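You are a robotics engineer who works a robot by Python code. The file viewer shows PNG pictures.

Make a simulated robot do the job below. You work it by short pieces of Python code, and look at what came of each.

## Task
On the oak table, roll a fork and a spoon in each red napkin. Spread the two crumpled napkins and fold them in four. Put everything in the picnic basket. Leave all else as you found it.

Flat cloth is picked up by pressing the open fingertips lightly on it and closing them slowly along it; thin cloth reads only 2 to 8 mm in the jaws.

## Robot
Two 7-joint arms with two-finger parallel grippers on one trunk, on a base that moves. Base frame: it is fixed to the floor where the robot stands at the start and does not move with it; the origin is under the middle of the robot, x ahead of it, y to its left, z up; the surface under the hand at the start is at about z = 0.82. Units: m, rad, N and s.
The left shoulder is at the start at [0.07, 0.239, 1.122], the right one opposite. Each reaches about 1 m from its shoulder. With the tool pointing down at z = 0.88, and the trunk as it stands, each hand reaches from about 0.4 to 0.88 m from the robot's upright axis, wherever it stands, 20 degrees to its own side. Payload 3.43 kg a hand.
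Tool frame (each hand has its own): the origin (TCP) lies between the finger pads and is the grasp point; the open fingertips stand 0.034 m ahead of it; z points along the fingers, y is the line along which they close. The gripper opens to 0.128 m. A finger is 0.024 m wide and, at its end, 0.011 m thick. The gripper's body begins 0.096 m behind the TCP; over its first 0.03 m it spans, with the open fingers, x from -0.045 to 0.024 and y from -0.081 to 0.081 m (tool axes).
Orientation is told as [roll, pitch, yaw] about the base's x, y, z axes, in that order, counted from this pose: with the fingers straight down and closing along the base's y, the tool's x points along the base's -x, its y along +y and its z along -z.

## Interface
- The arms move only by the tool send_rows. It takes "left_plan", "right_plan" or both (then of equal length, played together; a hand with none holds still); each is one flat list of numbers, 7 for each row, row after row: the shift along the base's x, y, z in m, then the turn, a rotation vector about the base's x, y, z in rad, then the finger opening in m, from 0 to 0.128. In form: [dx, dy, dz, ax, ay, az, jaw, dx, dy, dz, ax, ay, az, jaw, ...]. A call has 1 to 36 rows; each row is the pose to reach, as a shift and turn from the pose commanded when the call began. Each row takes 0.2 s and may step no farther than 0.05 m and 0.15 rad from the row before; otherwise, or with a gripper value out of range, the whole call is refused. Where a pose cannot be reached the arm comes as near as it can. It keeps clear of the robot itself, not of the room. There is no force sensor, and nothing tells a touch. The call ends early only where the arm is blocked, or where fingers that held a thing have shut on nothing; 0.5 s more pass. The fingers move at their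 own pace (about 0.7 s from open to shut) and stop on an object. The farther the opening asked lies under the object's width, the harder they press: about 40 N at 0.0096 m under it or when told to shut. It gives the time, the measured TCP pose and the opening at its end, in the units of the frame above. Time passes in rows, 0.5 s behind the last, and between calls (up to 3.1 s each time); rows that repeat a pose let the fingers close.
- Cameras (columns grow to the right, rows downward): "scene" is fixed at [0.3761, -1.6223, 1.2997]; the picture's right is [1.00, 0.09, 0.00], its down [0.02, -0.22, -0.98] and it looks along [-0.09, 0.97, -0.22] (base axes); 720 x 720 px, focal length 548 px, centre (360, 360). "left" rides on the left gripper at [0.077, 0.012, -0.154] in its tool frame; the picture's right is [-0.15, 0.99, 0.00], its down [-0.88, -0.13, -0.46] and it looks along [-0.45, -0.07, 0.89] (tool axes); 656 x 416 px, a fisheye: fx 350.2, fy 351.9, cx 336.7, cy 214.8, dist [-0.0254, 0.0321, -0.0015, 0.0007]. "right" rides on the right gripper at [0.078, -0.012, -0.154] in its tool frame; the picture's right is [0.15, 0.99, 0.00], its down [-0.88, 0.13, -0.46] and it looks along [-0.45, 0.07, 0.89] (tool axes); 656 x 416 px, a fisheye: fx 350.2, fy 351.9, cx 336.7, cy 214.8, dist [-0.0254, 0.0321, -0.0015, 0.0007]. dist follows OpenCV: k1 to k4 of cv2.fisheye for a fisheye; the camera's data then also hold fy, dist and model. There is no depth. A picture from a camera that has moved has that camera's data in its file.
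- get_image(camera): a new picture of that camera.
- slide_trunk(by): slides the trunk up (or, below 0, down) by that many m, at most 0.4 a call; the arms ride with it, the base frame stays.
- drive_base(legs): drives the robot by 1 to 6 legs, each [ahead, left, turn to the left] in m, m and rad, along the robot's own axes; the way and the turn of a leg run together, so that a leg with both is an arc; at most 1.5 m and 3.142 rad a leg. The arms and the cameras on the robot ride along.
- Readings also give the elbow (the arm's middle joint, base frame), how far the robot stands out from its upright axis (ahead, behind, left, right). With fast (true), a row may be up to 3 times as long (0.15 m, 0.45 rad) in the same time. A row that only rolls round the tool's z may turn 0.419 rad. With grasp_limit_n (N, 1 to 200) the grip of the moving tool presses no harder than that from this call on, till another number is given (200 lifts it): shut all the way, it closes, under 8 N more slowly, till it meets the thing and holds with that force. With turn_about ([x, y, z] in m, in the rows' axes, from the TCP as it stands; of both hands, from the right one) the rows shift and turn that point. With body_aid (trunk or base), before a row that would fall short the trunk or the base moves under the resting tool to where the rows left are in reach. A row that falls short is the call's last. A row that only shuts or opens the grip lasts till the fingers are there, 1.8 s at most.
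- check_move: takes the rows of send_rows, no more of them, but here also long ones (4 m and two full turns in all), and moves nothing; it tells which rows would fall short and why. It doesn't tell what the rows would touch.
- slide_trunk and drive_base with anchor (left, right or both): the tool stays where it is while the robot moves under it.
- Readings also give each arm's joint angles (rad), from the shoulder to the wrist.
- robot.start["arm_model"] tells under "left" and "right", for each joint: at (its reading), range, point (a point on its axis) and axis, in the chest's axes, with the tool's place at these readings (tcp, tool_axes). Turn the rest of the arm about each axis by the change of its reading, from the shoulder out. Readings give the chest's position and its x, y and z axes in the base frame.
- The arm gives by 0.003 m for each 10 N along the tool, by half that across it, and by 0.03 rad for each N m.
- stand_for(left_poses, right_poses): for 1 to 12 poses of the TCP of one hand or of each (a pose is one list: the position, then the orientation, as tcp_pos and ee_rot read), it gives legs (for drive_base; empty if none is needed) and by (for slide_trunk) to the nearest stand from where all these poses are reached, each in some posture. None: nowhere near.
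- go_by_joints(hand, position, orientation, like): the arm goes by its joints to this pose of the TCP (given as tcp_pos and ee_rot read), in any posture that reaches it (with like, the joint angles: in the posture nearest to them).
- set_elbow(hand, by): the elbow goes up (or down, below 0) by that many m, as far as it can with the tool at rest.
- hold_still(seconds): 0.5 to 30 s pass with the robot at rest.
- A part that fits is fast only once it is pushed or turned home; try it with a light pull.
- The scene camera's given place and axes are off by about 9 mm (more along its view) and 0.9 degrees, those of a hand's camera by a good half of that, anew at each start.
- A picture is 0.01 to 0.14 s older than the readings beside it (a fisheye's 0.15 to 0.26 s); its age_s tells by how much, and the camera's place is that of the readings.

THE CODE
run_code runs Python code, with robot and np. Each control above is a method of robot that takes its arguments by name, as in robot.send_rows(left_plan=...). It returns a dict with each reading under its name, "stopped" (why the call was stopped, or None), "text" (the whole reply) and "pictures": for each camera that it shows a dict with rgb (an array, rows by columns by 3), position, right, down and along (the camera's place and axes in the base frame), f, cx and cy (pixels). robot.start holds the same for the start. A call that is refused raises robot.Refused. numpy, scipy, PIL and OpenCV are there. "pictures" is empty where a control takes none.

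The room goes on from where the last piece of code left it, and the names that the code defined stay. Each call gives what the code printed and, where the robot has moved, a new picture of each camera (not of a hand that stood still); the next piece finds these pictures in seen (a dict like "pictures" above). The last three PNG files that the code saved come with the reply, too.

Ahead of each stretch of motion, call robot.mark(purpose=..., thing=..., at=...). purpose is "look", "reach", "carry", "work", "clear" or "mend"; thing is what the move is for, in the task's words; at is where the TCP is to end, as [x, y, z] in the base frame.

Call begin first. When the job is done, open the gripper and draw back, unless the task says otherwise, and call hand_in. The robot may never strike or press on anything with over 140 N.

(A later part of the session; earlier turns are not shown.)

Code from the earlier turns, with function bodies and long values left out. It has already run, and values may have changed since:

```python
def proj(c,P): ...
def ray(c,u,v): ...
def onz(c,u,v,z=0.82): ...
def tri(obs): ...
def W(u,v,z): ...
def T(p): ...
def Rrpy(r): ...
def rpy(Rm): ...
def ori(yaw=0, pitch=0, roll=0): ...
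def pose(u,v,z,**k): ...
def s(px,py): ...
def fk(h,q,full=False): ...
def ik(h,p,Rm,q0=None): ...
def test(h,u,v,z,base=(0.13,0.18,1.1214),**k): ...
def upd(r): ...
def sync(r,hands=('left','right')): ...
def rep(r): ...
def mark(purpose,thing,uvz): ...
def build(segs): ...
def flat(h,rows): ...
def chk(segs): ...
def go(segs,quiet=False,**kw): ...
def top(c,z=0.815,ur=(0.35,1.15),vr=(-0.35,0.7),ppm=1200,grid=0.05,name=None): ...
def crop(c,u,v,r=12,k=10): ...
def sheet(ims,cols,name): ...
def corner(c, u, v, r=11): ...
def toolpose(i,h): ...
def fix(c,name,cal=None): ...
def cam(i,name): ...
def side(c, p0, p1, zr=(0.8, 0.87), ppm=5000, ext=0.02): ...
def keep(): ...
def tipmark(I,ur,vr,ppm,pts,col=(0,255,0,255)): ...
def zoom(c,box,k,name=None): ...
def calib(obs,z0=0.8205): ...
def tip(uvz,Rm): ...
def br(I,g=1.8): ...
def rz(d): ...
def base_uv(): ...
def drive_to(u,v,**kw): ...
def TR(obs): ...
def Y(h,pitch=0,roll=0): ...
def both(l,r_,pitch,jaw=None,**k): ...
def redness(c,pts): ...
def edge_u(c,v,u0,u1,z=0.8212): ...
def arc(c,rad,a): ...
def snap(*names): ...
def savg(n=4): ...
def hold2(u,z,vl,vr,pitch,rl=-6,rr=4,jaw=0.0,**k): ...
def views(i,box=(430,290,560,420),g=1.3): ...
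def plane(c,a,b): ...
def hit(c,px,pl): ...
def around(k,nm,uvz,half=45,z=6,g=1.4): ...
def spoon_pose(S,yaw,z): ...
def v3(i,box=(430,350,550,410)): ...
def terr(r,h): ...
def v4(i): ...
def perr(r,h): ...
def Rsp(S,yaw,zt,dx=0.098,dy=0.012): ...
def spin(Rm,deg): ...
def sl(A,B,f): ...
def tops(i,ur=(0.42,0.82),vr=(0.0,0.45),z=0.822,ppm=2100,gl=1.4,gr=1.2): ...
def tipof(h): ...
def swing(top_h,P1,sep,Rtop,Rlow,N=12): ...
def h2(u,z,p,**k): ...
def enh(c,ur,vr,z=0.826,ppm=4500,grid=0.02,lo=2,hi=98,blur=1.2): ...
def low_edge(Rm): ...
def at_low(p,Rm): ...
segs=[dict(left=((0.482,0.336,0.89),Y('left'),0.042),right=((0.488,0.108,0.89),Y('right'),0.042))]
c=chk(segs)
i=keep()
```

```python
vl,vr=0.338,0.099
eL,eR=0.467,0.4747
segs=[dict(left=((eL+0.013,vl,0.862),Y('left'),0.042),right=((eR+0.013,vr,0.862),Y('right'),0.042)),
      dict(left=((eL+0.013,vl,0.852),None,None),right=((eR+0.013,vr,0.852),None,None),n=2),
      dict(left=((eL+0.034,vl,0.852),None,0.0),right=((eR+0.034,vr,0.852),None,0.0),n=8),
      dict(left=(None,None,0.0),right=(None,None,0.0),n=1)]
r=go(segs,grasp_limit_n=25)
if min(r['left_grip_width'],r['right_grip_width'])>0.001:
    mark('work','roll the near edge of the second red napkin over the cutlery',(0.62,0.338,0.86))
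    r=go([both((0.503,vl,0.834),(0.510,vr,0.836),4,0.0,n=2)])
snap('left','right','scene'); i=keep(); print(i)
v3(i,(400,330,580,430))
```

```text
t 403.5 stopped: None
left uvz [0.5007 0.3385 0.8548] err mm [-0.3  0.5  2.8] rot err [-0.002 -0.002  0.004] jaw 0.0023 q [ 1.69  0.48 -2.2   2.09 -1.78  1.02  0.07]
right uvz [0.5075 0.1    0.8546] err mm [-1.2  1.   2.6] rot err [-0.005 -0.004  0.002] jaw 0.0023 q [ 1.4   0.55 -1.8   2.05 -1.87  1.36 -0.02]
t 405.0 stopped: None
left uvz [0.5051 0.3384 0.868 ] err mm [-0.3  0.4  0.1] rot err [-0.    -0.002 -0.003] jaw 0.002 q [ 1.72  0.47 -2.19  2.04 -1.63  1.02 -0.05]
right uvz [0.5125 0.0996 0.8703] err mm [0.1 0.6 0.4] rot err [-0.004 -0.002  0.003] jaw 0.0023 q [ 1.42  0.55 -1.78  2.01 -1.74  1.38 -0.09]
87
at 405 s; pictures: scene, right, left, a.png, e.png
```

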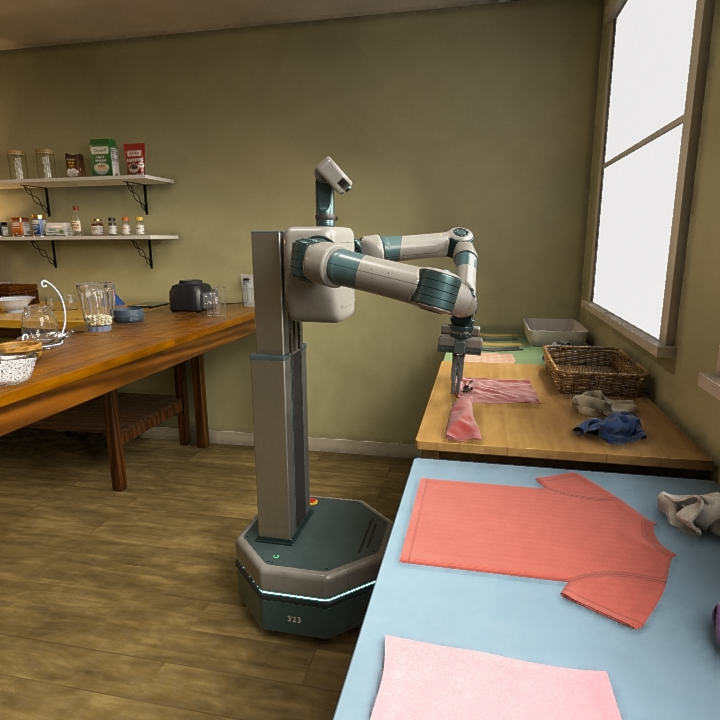

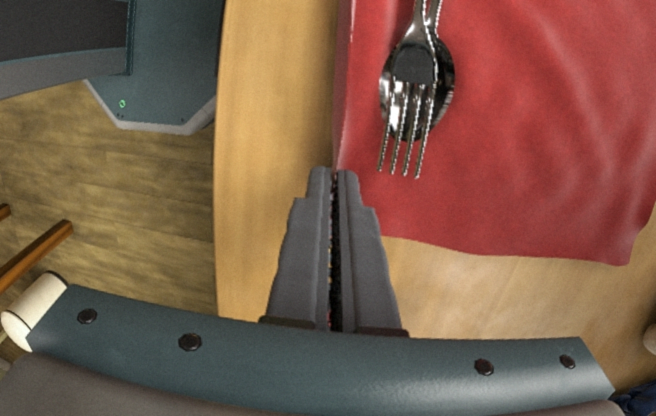

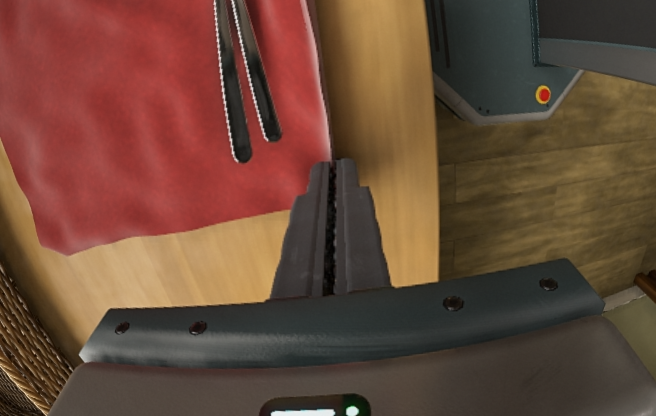

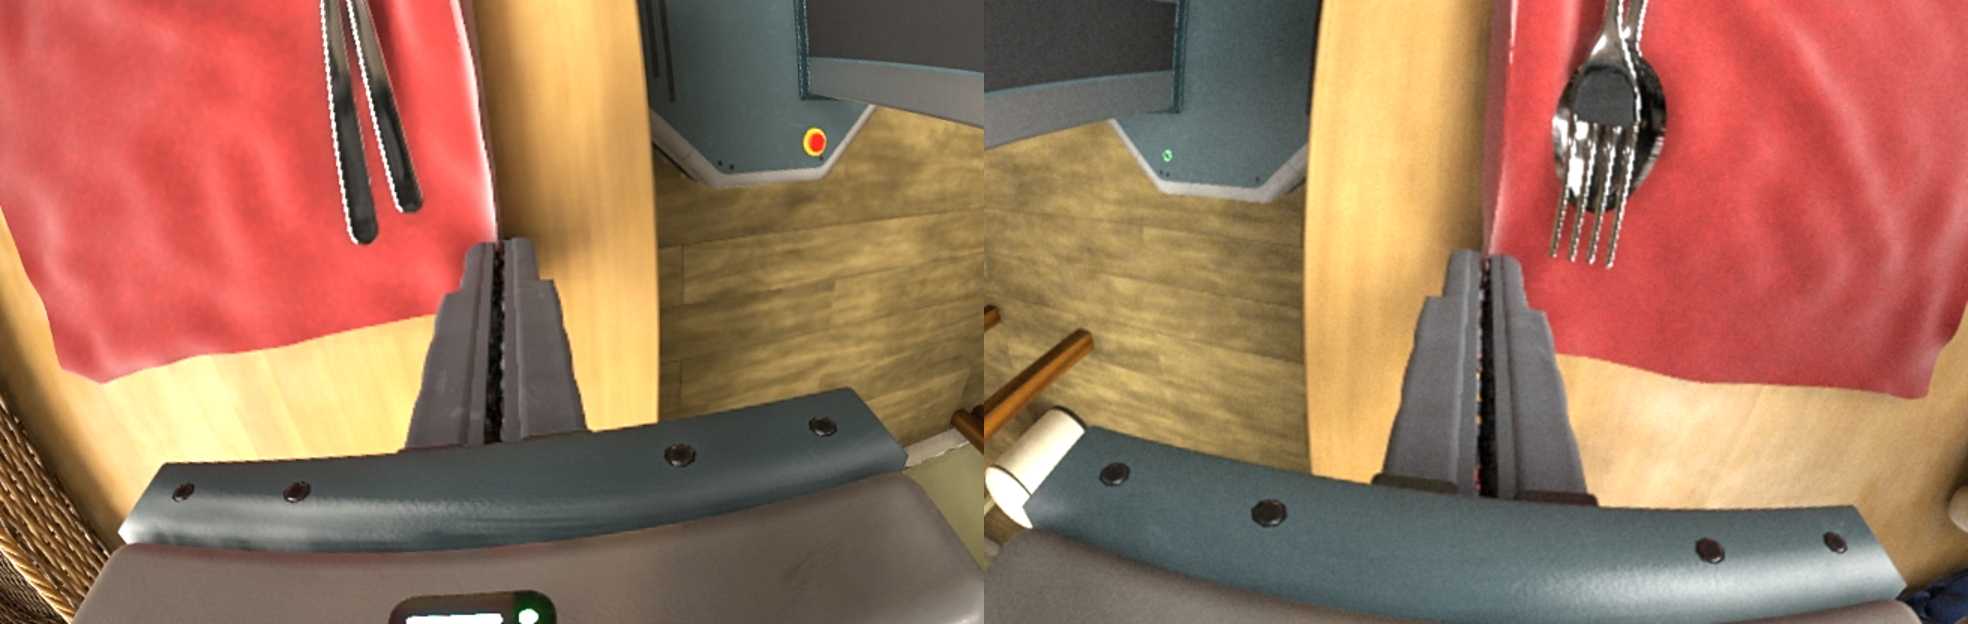

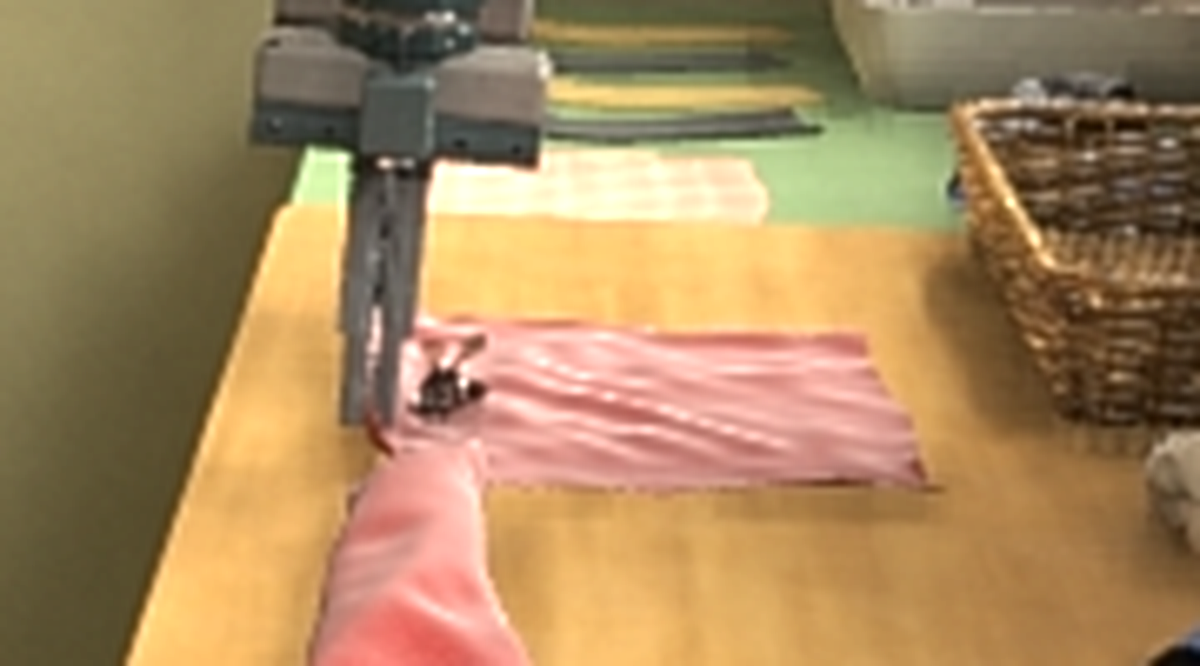

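```python
pl=[(0.511,0.845),(0.530,0.852),(0.553,0.852),(0.575,0.845),(0.586,0.837)]
pr=[(0.518,0.853),(0.537,0.862),(0.559,0.862),(0.581,0.854),(0.591,0.844)]
pp=[14,25,34,42,49]
segs=[both((a[0],vl,a[1]),(b[0],vr,b[1]),p,0.0,n=2) for a,b,p in zip(pl,pr,pp)]
c=chk(segs)
if 'every row' in c['text']:
    r=go(segs)
snap('left','right','scene'); i=keep(); print(i)
v3(i,(400,300,600,430)); tops(i,ur=(0.45,0.80),z=0.83)
```

```text
10 rows: every row is in reach
t 408.2 stopped: None
left uvz [0.6115 0.3379 0.8582] err mm [-0.1 -0.1 -1.1] rot err [-0.002 -0.003 -0.   ] jaw 0.002 q [ 1.4   0.14 -2.03  0.74 -0.87  1.85 -1.03]
right uvz [0.617  0.0997 0.8665] err mm [0.4 0.7 0.2] rot err [-0.002 -0.005 -0.002] jaw 0.0023 q [ 1.31  0.13 -1.72  0.69 -1.13  1.97 -0.96]
88
at 408 s; pictures: scene, right, left, a.png, e.png, b.png
```

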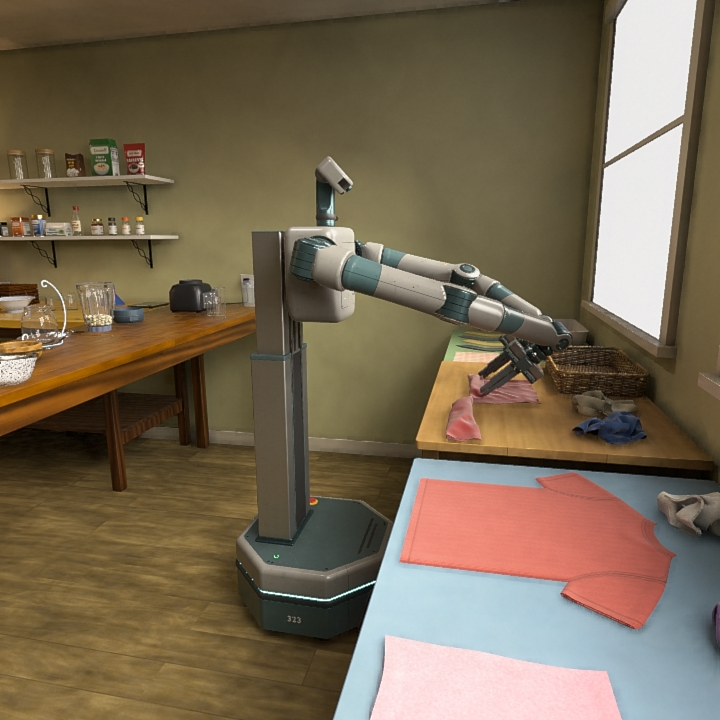

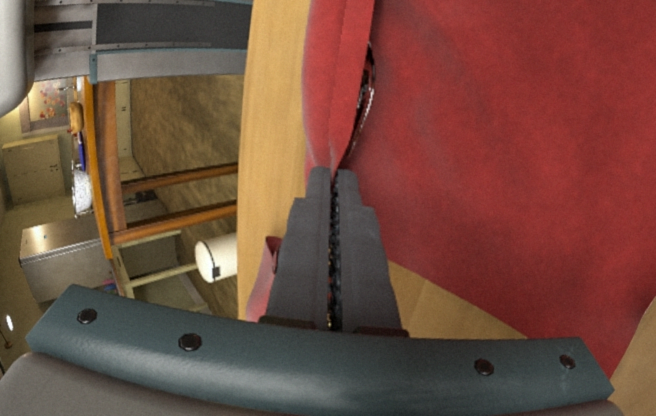

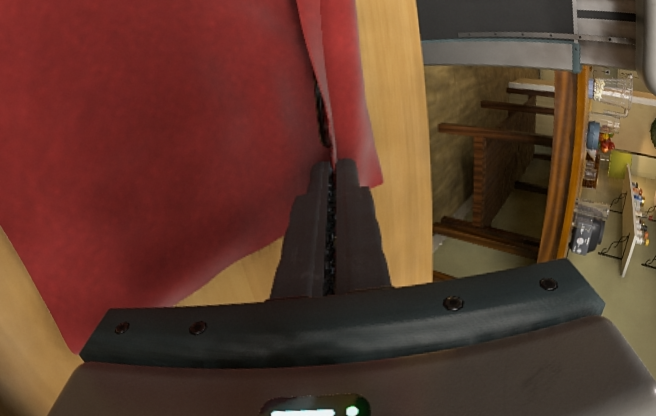

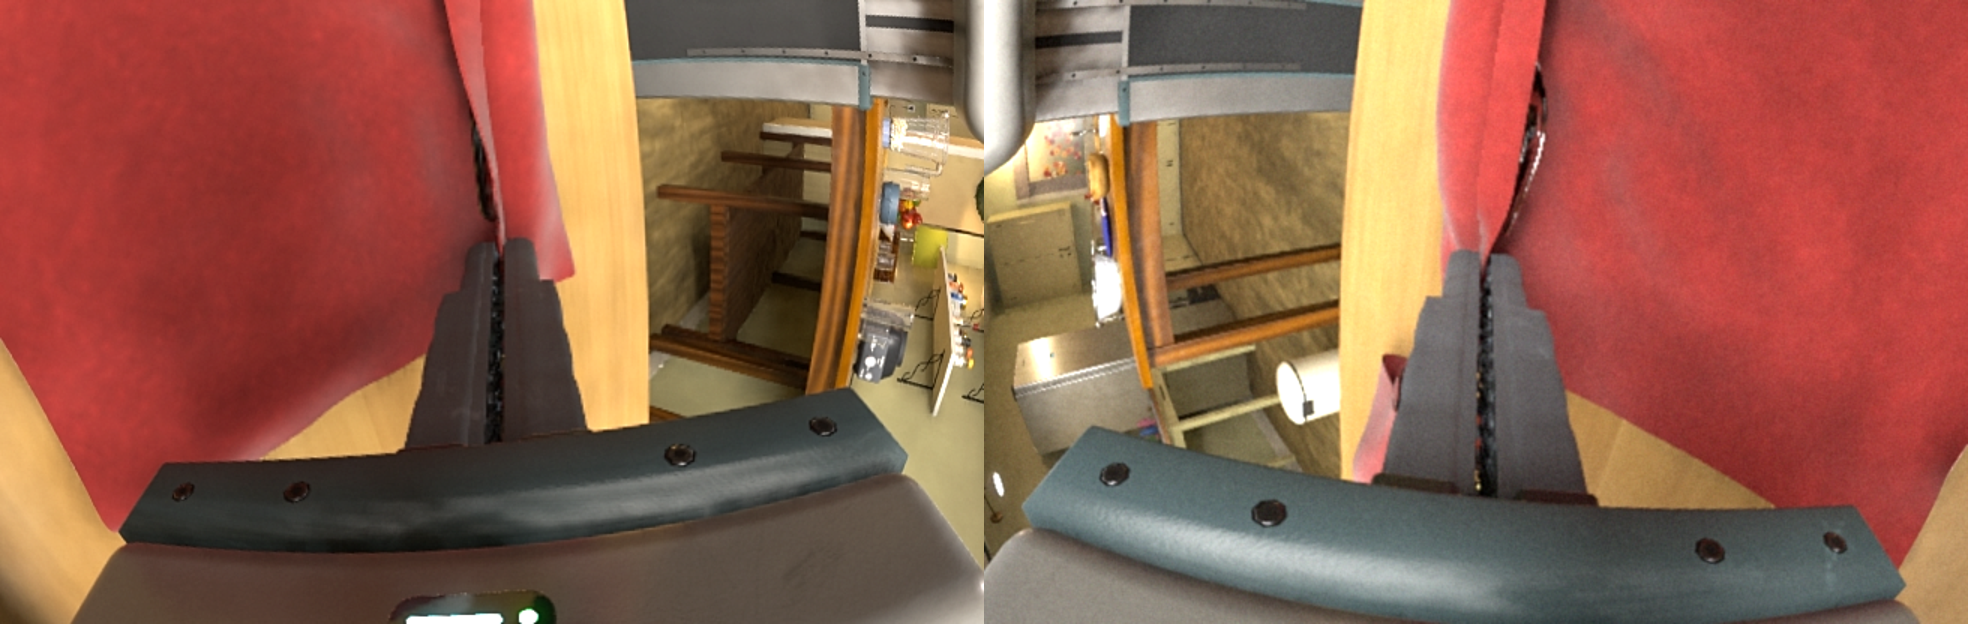

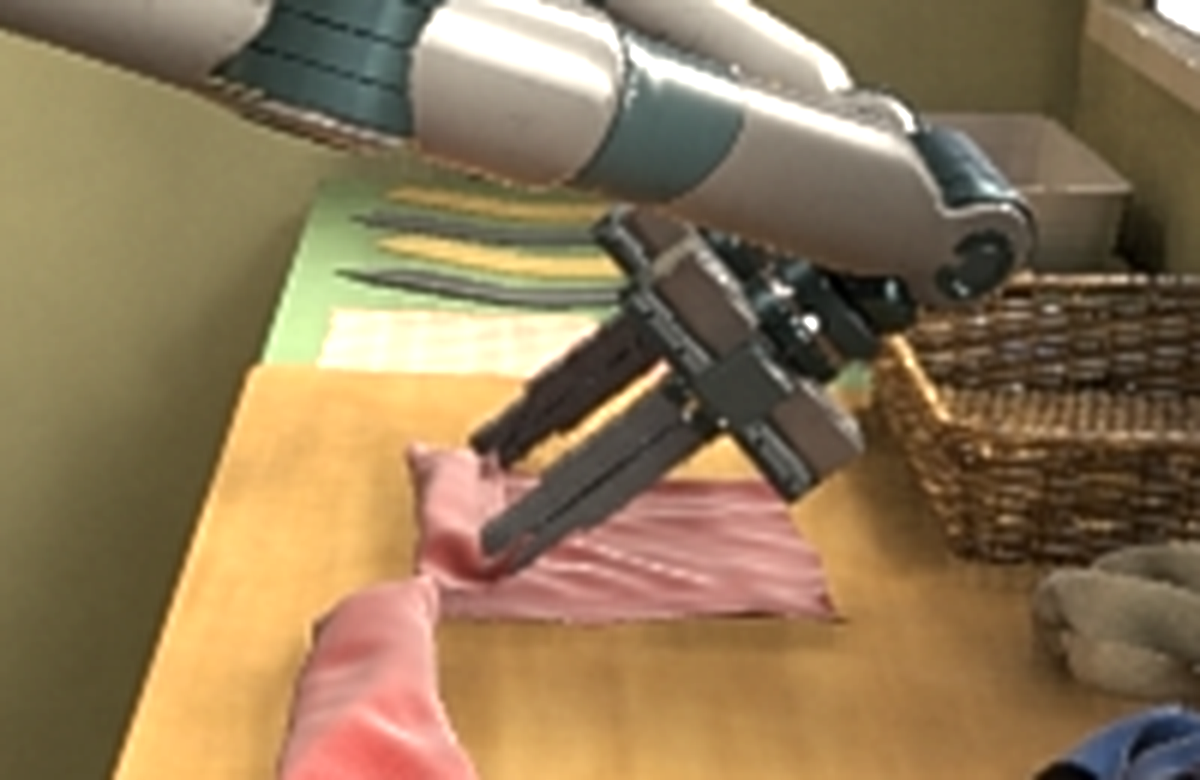

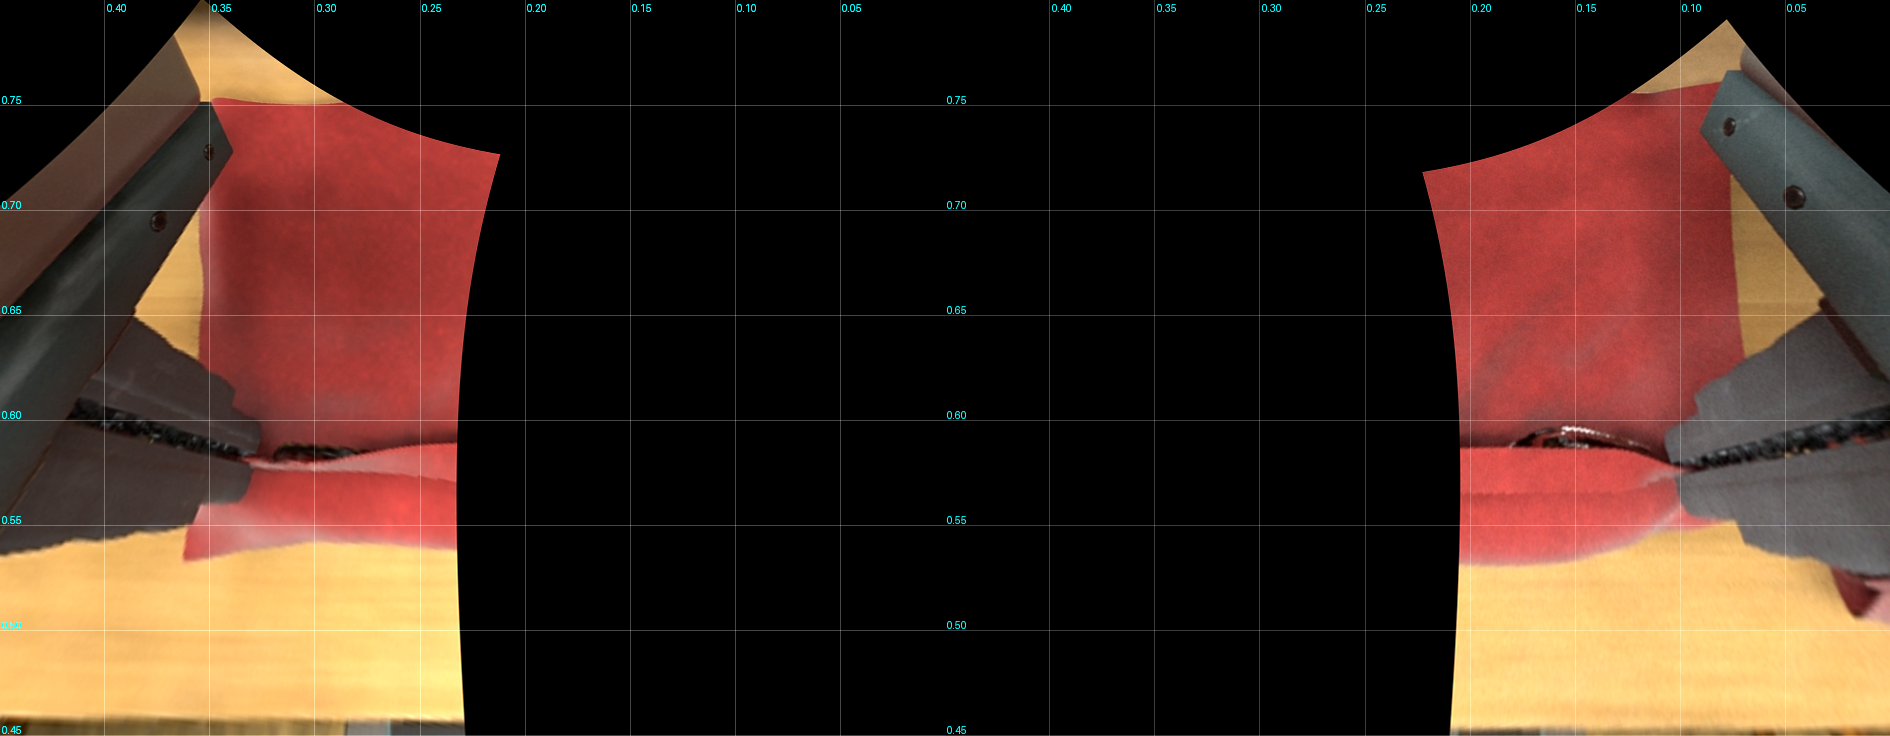

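```python
mark('clear','near edge of the second red napkin',(0.64,0.338,0.865))
segs=[both((0.590,vl,0.837),(0.595,vr,0.842),48,0.012,n=2),
      both((0.604,vl,0.835),(0.608,vr,0.837),40,0.012,n=2),
      both((0.619,vl,0.832),(0.622,vr,0.833),28,0.012,n=2),
      both((0.634,vl,0.830),(0.636,vr,0.830),15,0.012,n=2),
      both((0.660,vl,0.842),(0.662,vr,0.842),8,0.02,n=2)]
c=chk(segs)
r=go(segs,quiet=True)
mark('reach','far edge of the second red napkin',(0.742,0.33,0.89))
r=go([dict(left=((0.738,0.330,0.892),Y('left'),0.042),right=((0.744,0.102,0.892),Y('right'),0.042),n=3)])
snap('left','right','scene'); i=keep(); print(i)
v3(i,(400,300,600,430)); tops(i,ur=(0.45,0.82),z=0.822)
```

```text
10 rows: every row is in reach
t 412.2 stopped: None
left uvz [0.7376 0.33   0.891 ] err mm [-0.4  0.  -1. ] rot err [ 0.     0.002 -0.003] jaw 0.0422 q [ 1.66  0.29 -2.1   1.24 -1.31  1.13 -0.7 ]
right uvz [0.7435 0.1025 0.892 ] err mm [-0.5  0.5  0. ] rot err [-0.     0.002  0.003] jaw 0.0416 q [ 1.49  0.32 -1.75  1.2  -1.57  1.35 -0.68]
89
at 412 s; pictures: scene, right, left, a.png, e.png, b.png
```

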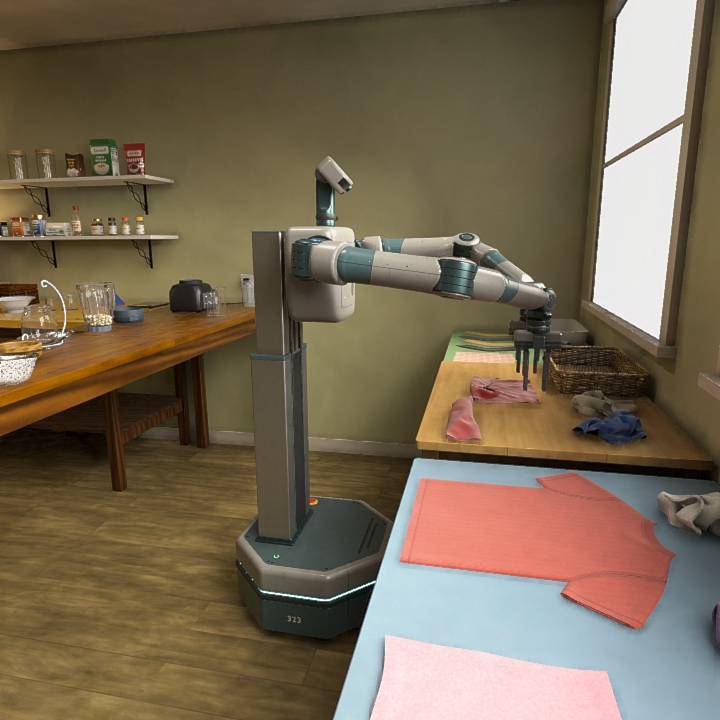

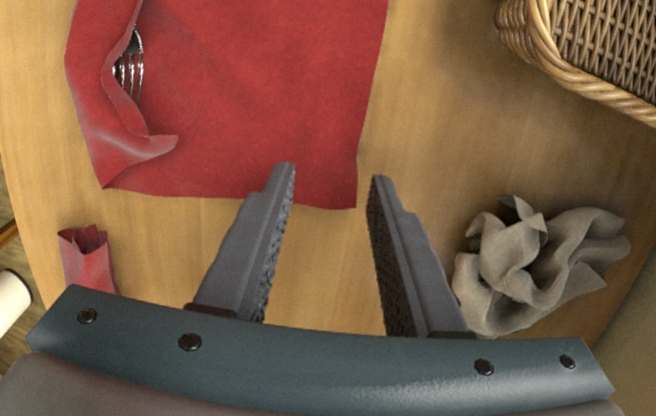

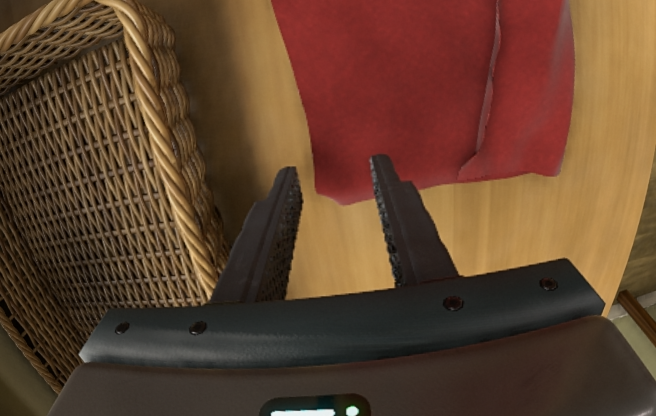

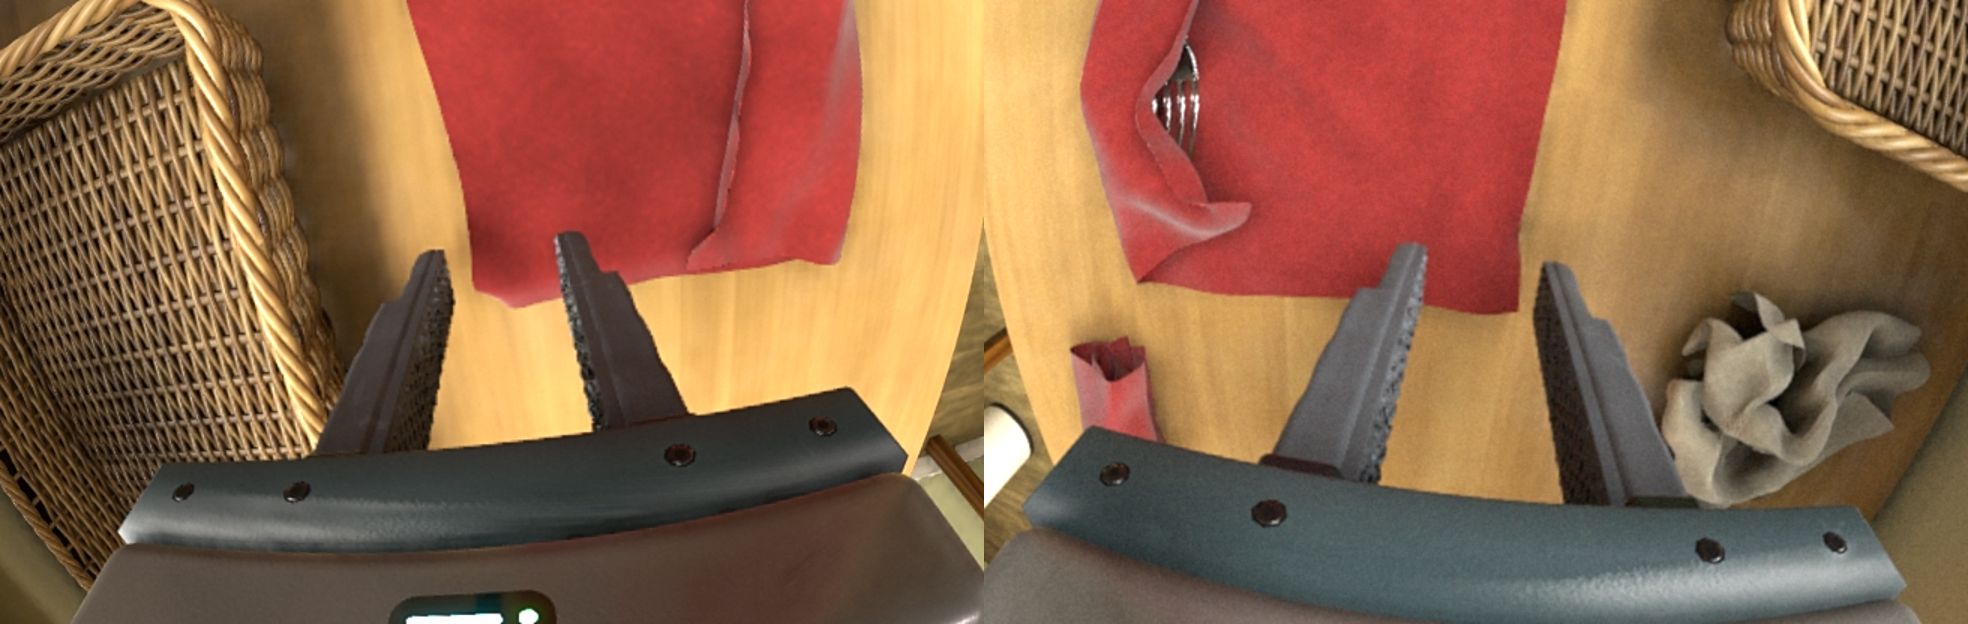

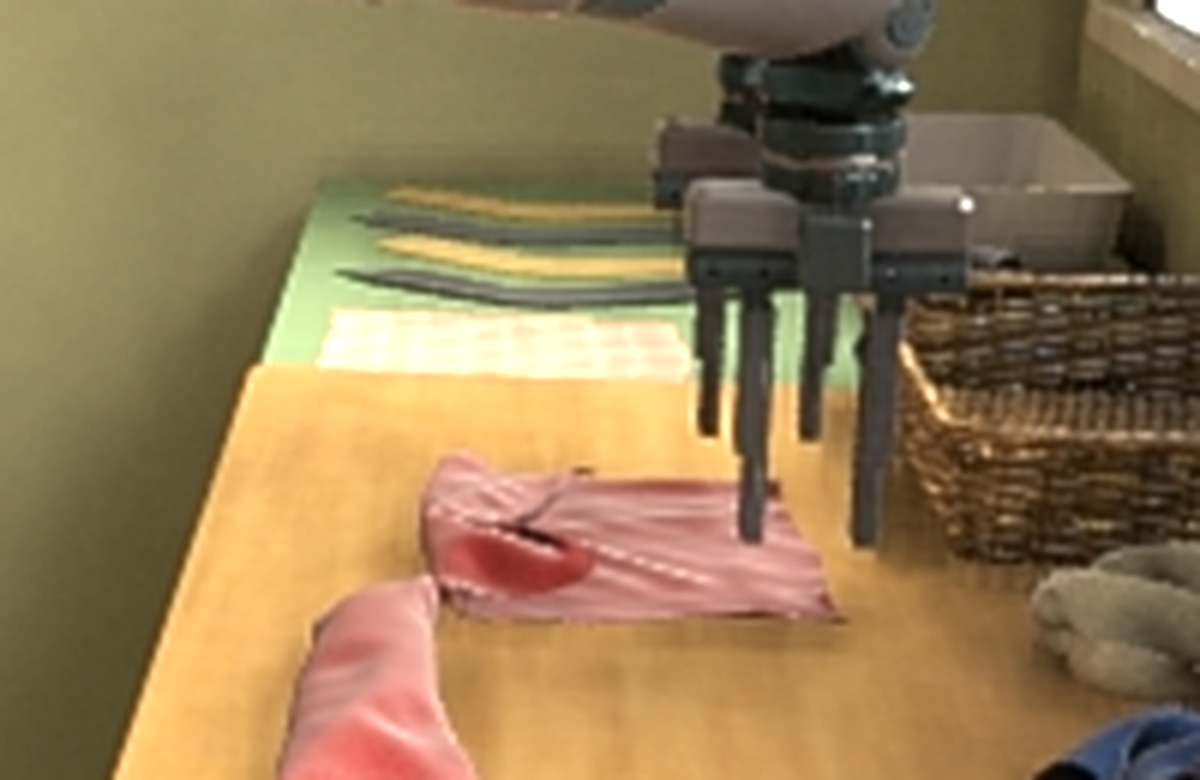

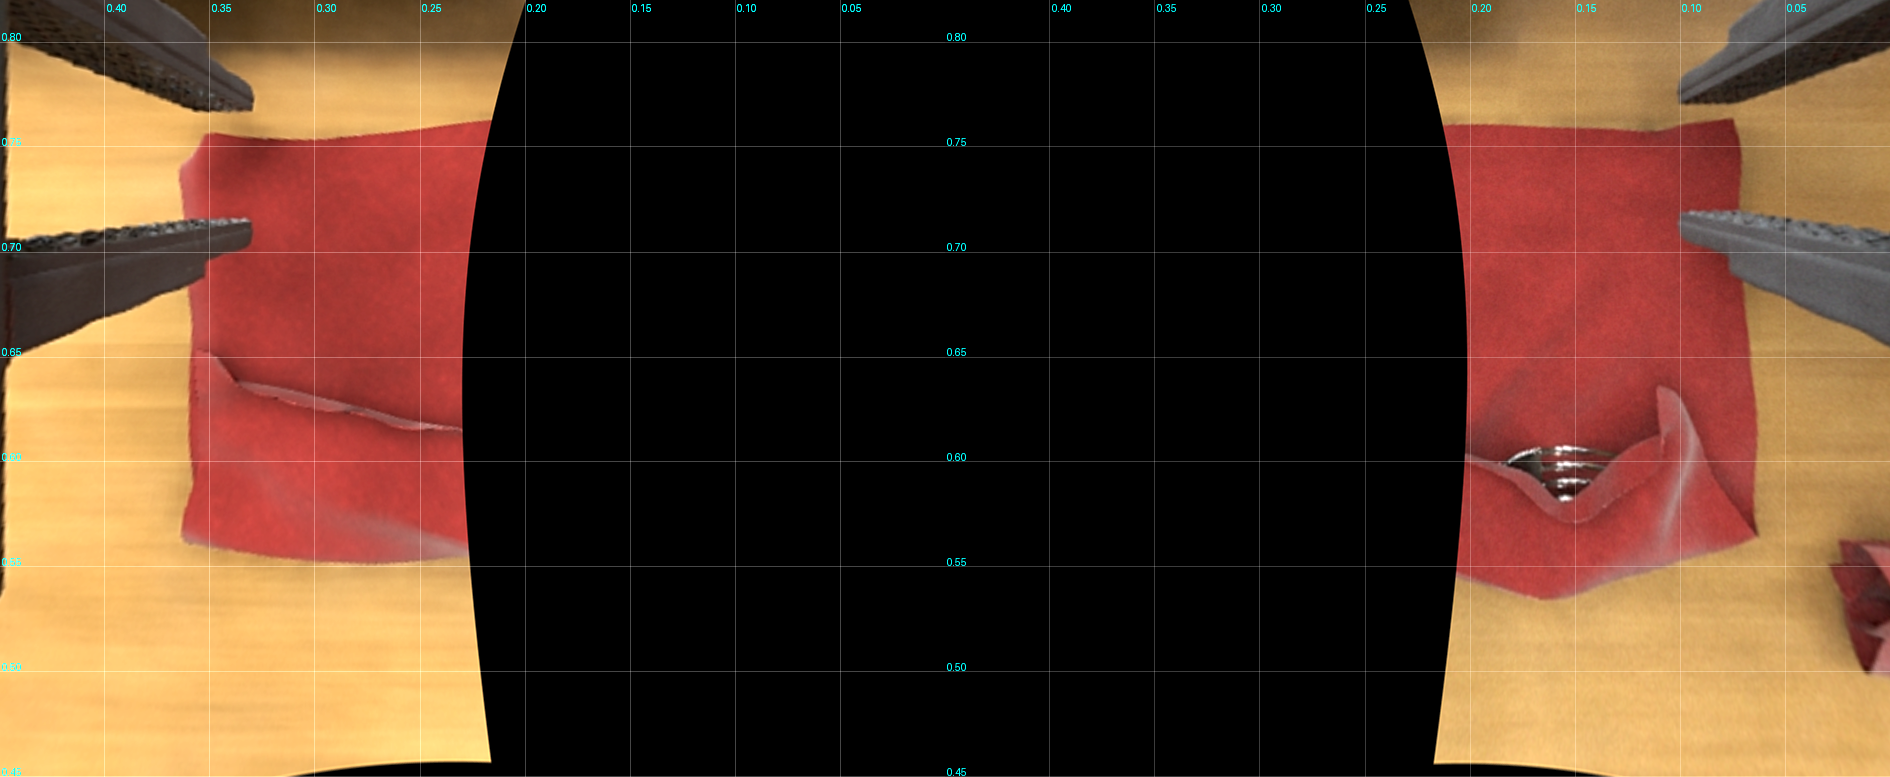

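```python
vl,vr=0.331,0.100
for v in (0.32,0.331,0.342): print('L',v,edge_u(cam(89,'left'),v,0.74,0.765))
for v in (0.089,0.100,0.111): print('R',v,edge_u(cam(89,'right'),v,0.745,0.768))
eL,eR=0.7545,0.758
segs=[dict(left=((eL-0.013,vl,0.862),Y('left'),0.042),right=((eR-0.013,vr,0.862),Y('right'),0.042)),
      dict(left=((eL-0.013,vl,0.852),None,None),right=((eR-0.013,vr,0.852),None,None),n=2),
      dict(left=((eL-0.034,vl,0.852),None,0.0),right=((eR-0.034,vr,0.852),None,0.0),n=8),
      dict(left=(None,None,0.0),right=(None,None,0.0),n=1)]
r=go(segs,grasp_limit_n=25)
if min(r['left_grip_width'],r['right_grip_width'])>0.001:
    mark('work','roll the far edge of the second red napkin over the cutlery',(0.49,0.331,0.865))
    segs=[]
    for a,p in [(12,-1),(28,-3),(44,-5),(60,-7),(76,-9),(92,-12)]:
        (ul,zl),(ur_,zr)=arc(0.604,0.116,a),arc(0.606,0.117,a)
        segs.append(both((ul,vl,zl),(ur_,vr,zr),p,0.0,n=1))
    r=go(segs)
snap('left','right','scene'); i=keep(); print(i)
v3(i,(400,300,600,430))
```

```text
L 0.32 0.7542
L 0.331 0.7547
L 0.342 0.7561
R 0.089 0.7622
R 0.1 0.7605
R 0.111 0.7577
t 415.2 stopped: None
left uvz [0.7209 0.3308 0.8548] err mm [ 0.4 -0.2  2.8] rot err [-0.    -0.007 -0.001] jaw 0.002 q [ 1.62  0.29 -2.14  1.29 -1.35  1.06 -0.65]
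right uvz [0.724  0.1009 0.8547] err mm [0.  0.9 2.7] rot err [-0.002 -0.002  0.001] jaw 0.0023 q [ 1.44  0.34 -1.77  1.26 -1.62  1.3  -0.63]
t 417.1 stopped: None
left uvz [0.5928 0.3311 0.9716] err mm [-0.1  0.1 -0.6] rot err [-0.002  0.001 -0.001] jaw 0.002 q [ 1.96  0.44 -2.21  2.03 -1.68  1.   -0.  ]
right uvz [0.595  0.1005 0.9726] err mm [ 0.1  0.5 -0.6] rot err [-0.002  0.003  0.   ] jaw 0.0023 q [ 1.64  0.55 -1.78  2.02 -1.8   1.37 -0.07]
90
at 417 s; pictures: scene, right, left, a.png, e.png
```

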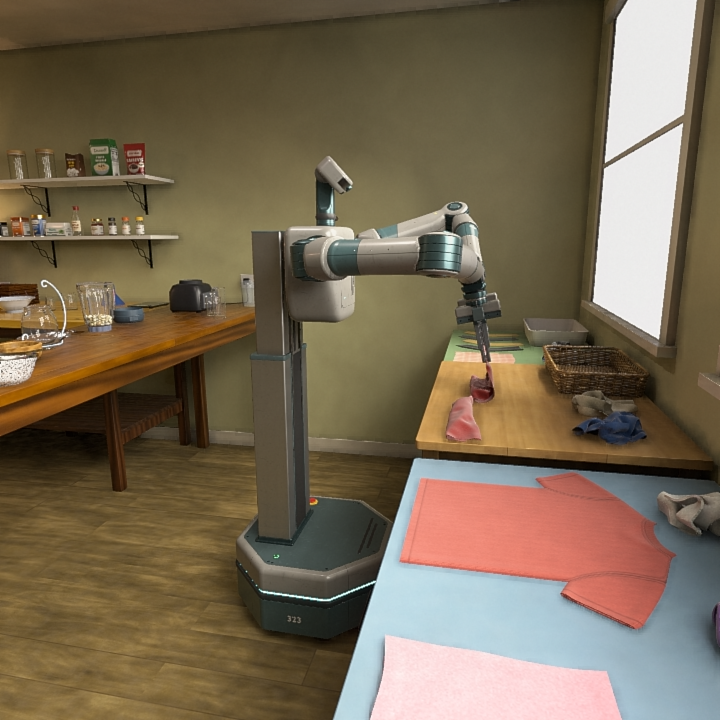

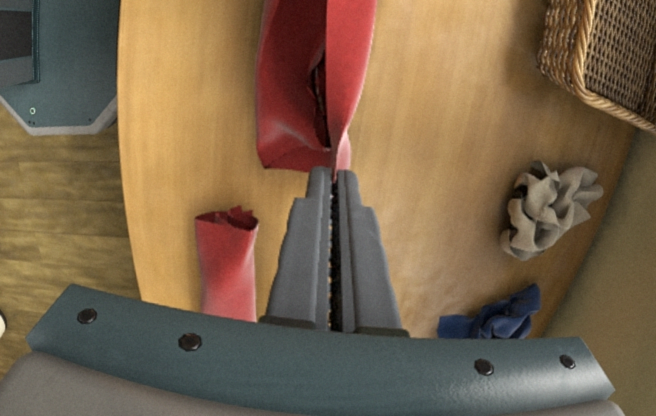

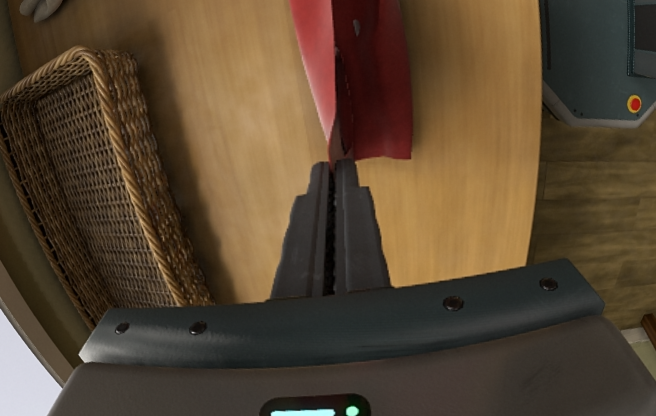

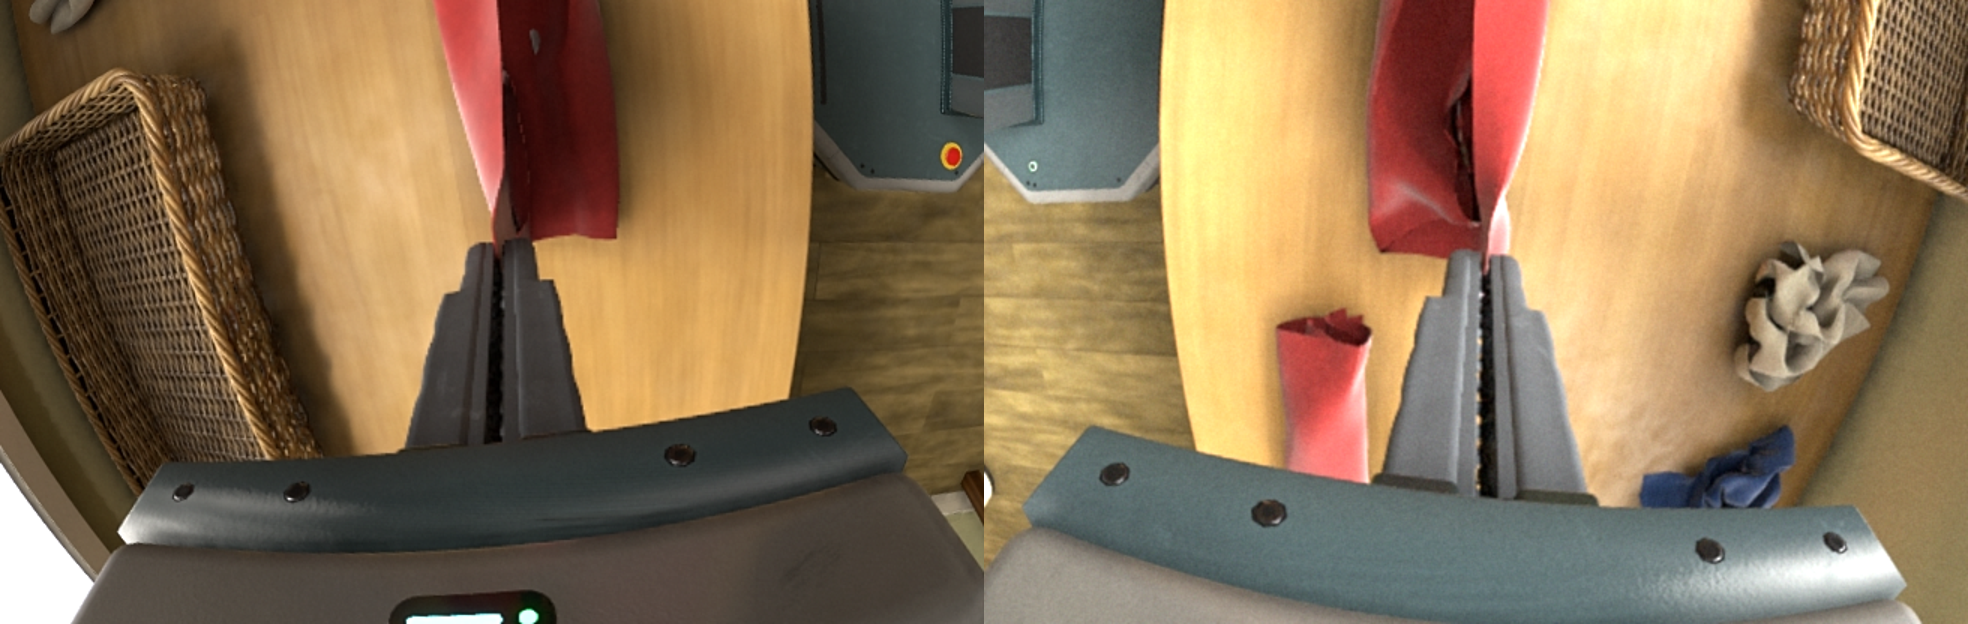

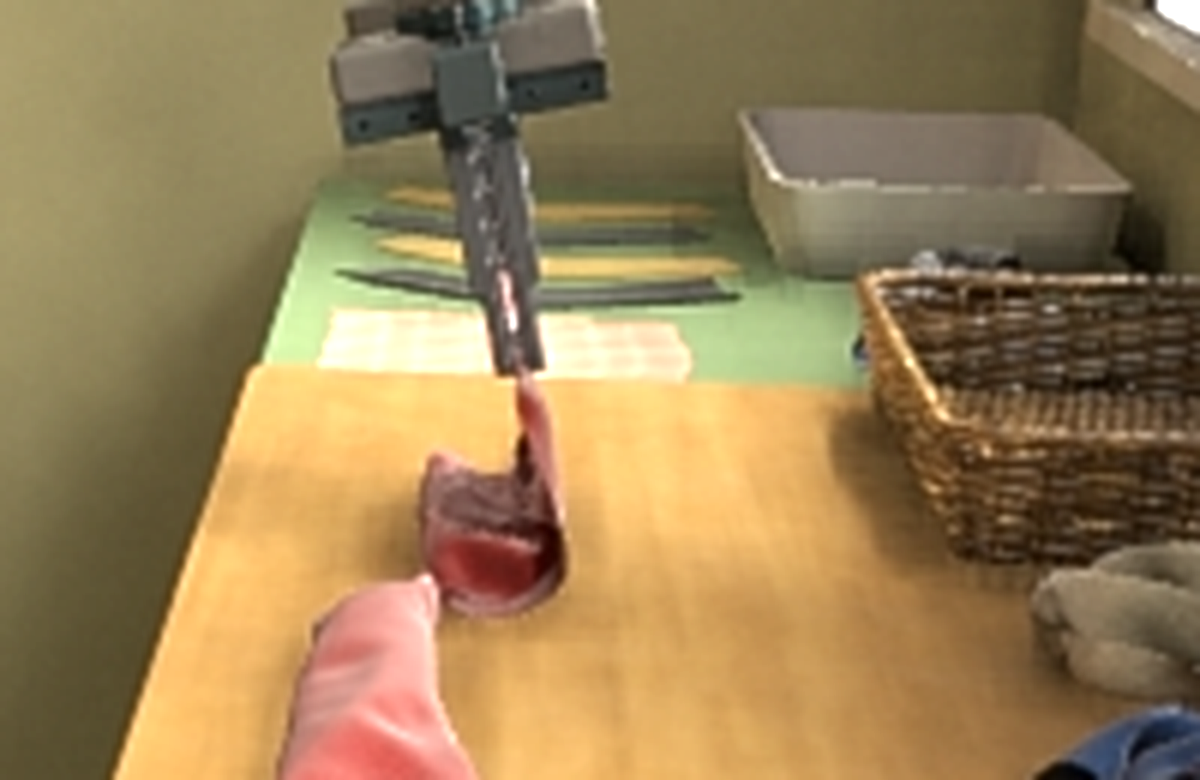

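```python
sheet([br(zoom(cam(90,'left'),(300,0,420,100),7),2.2)],1,'/tmp/c.png')
pl=[(0.565,0.930),(0.533,0.905),(0.510,0.868),(0.499,0.840),(0.497,0.832)]
pr=[(0.567,0.931),(0.536,0.907),(0.515,0.872),(0.507,0.842),(0.506,0.832)]
pp=[-16,-21,-26,-29,-30]
segs=[both((a[0],vl,a[1]),(b[0],vr,b[1]),p,0.0,n=1) for a,b,p in zip(pl,pr,pp)]
c=chk(segs)
if 'every row' in c['text']:
    r=go(segs)
snap('left','right','scene'); i=keep(); print(i)
v3(i,(400,300,600,430))
```

```text
6 rows: every row is in reach
t 419.6 stopped: None
left uvz [0.4793 0.3308 0.8614] err mm [-0.7 -0.2 -0. ] rot err [-0.002 -0.    -0.001] jaw 0.002 q [ 1.54  0.42 -2.23  2.42 -2.57  1.47  0.66]
right uvz [0.4892 0.1006 0.8618] err mm [0.2 0.6 0.4] rot err [-0.002  0.002  0.   ] jaw 0.0023 q [ 1.39  0.5  -2.02  2.39 -2.56  1.57  0.47]
91
at 420 s; pictures: scene, right, left, c.png, a.png, e.png
```

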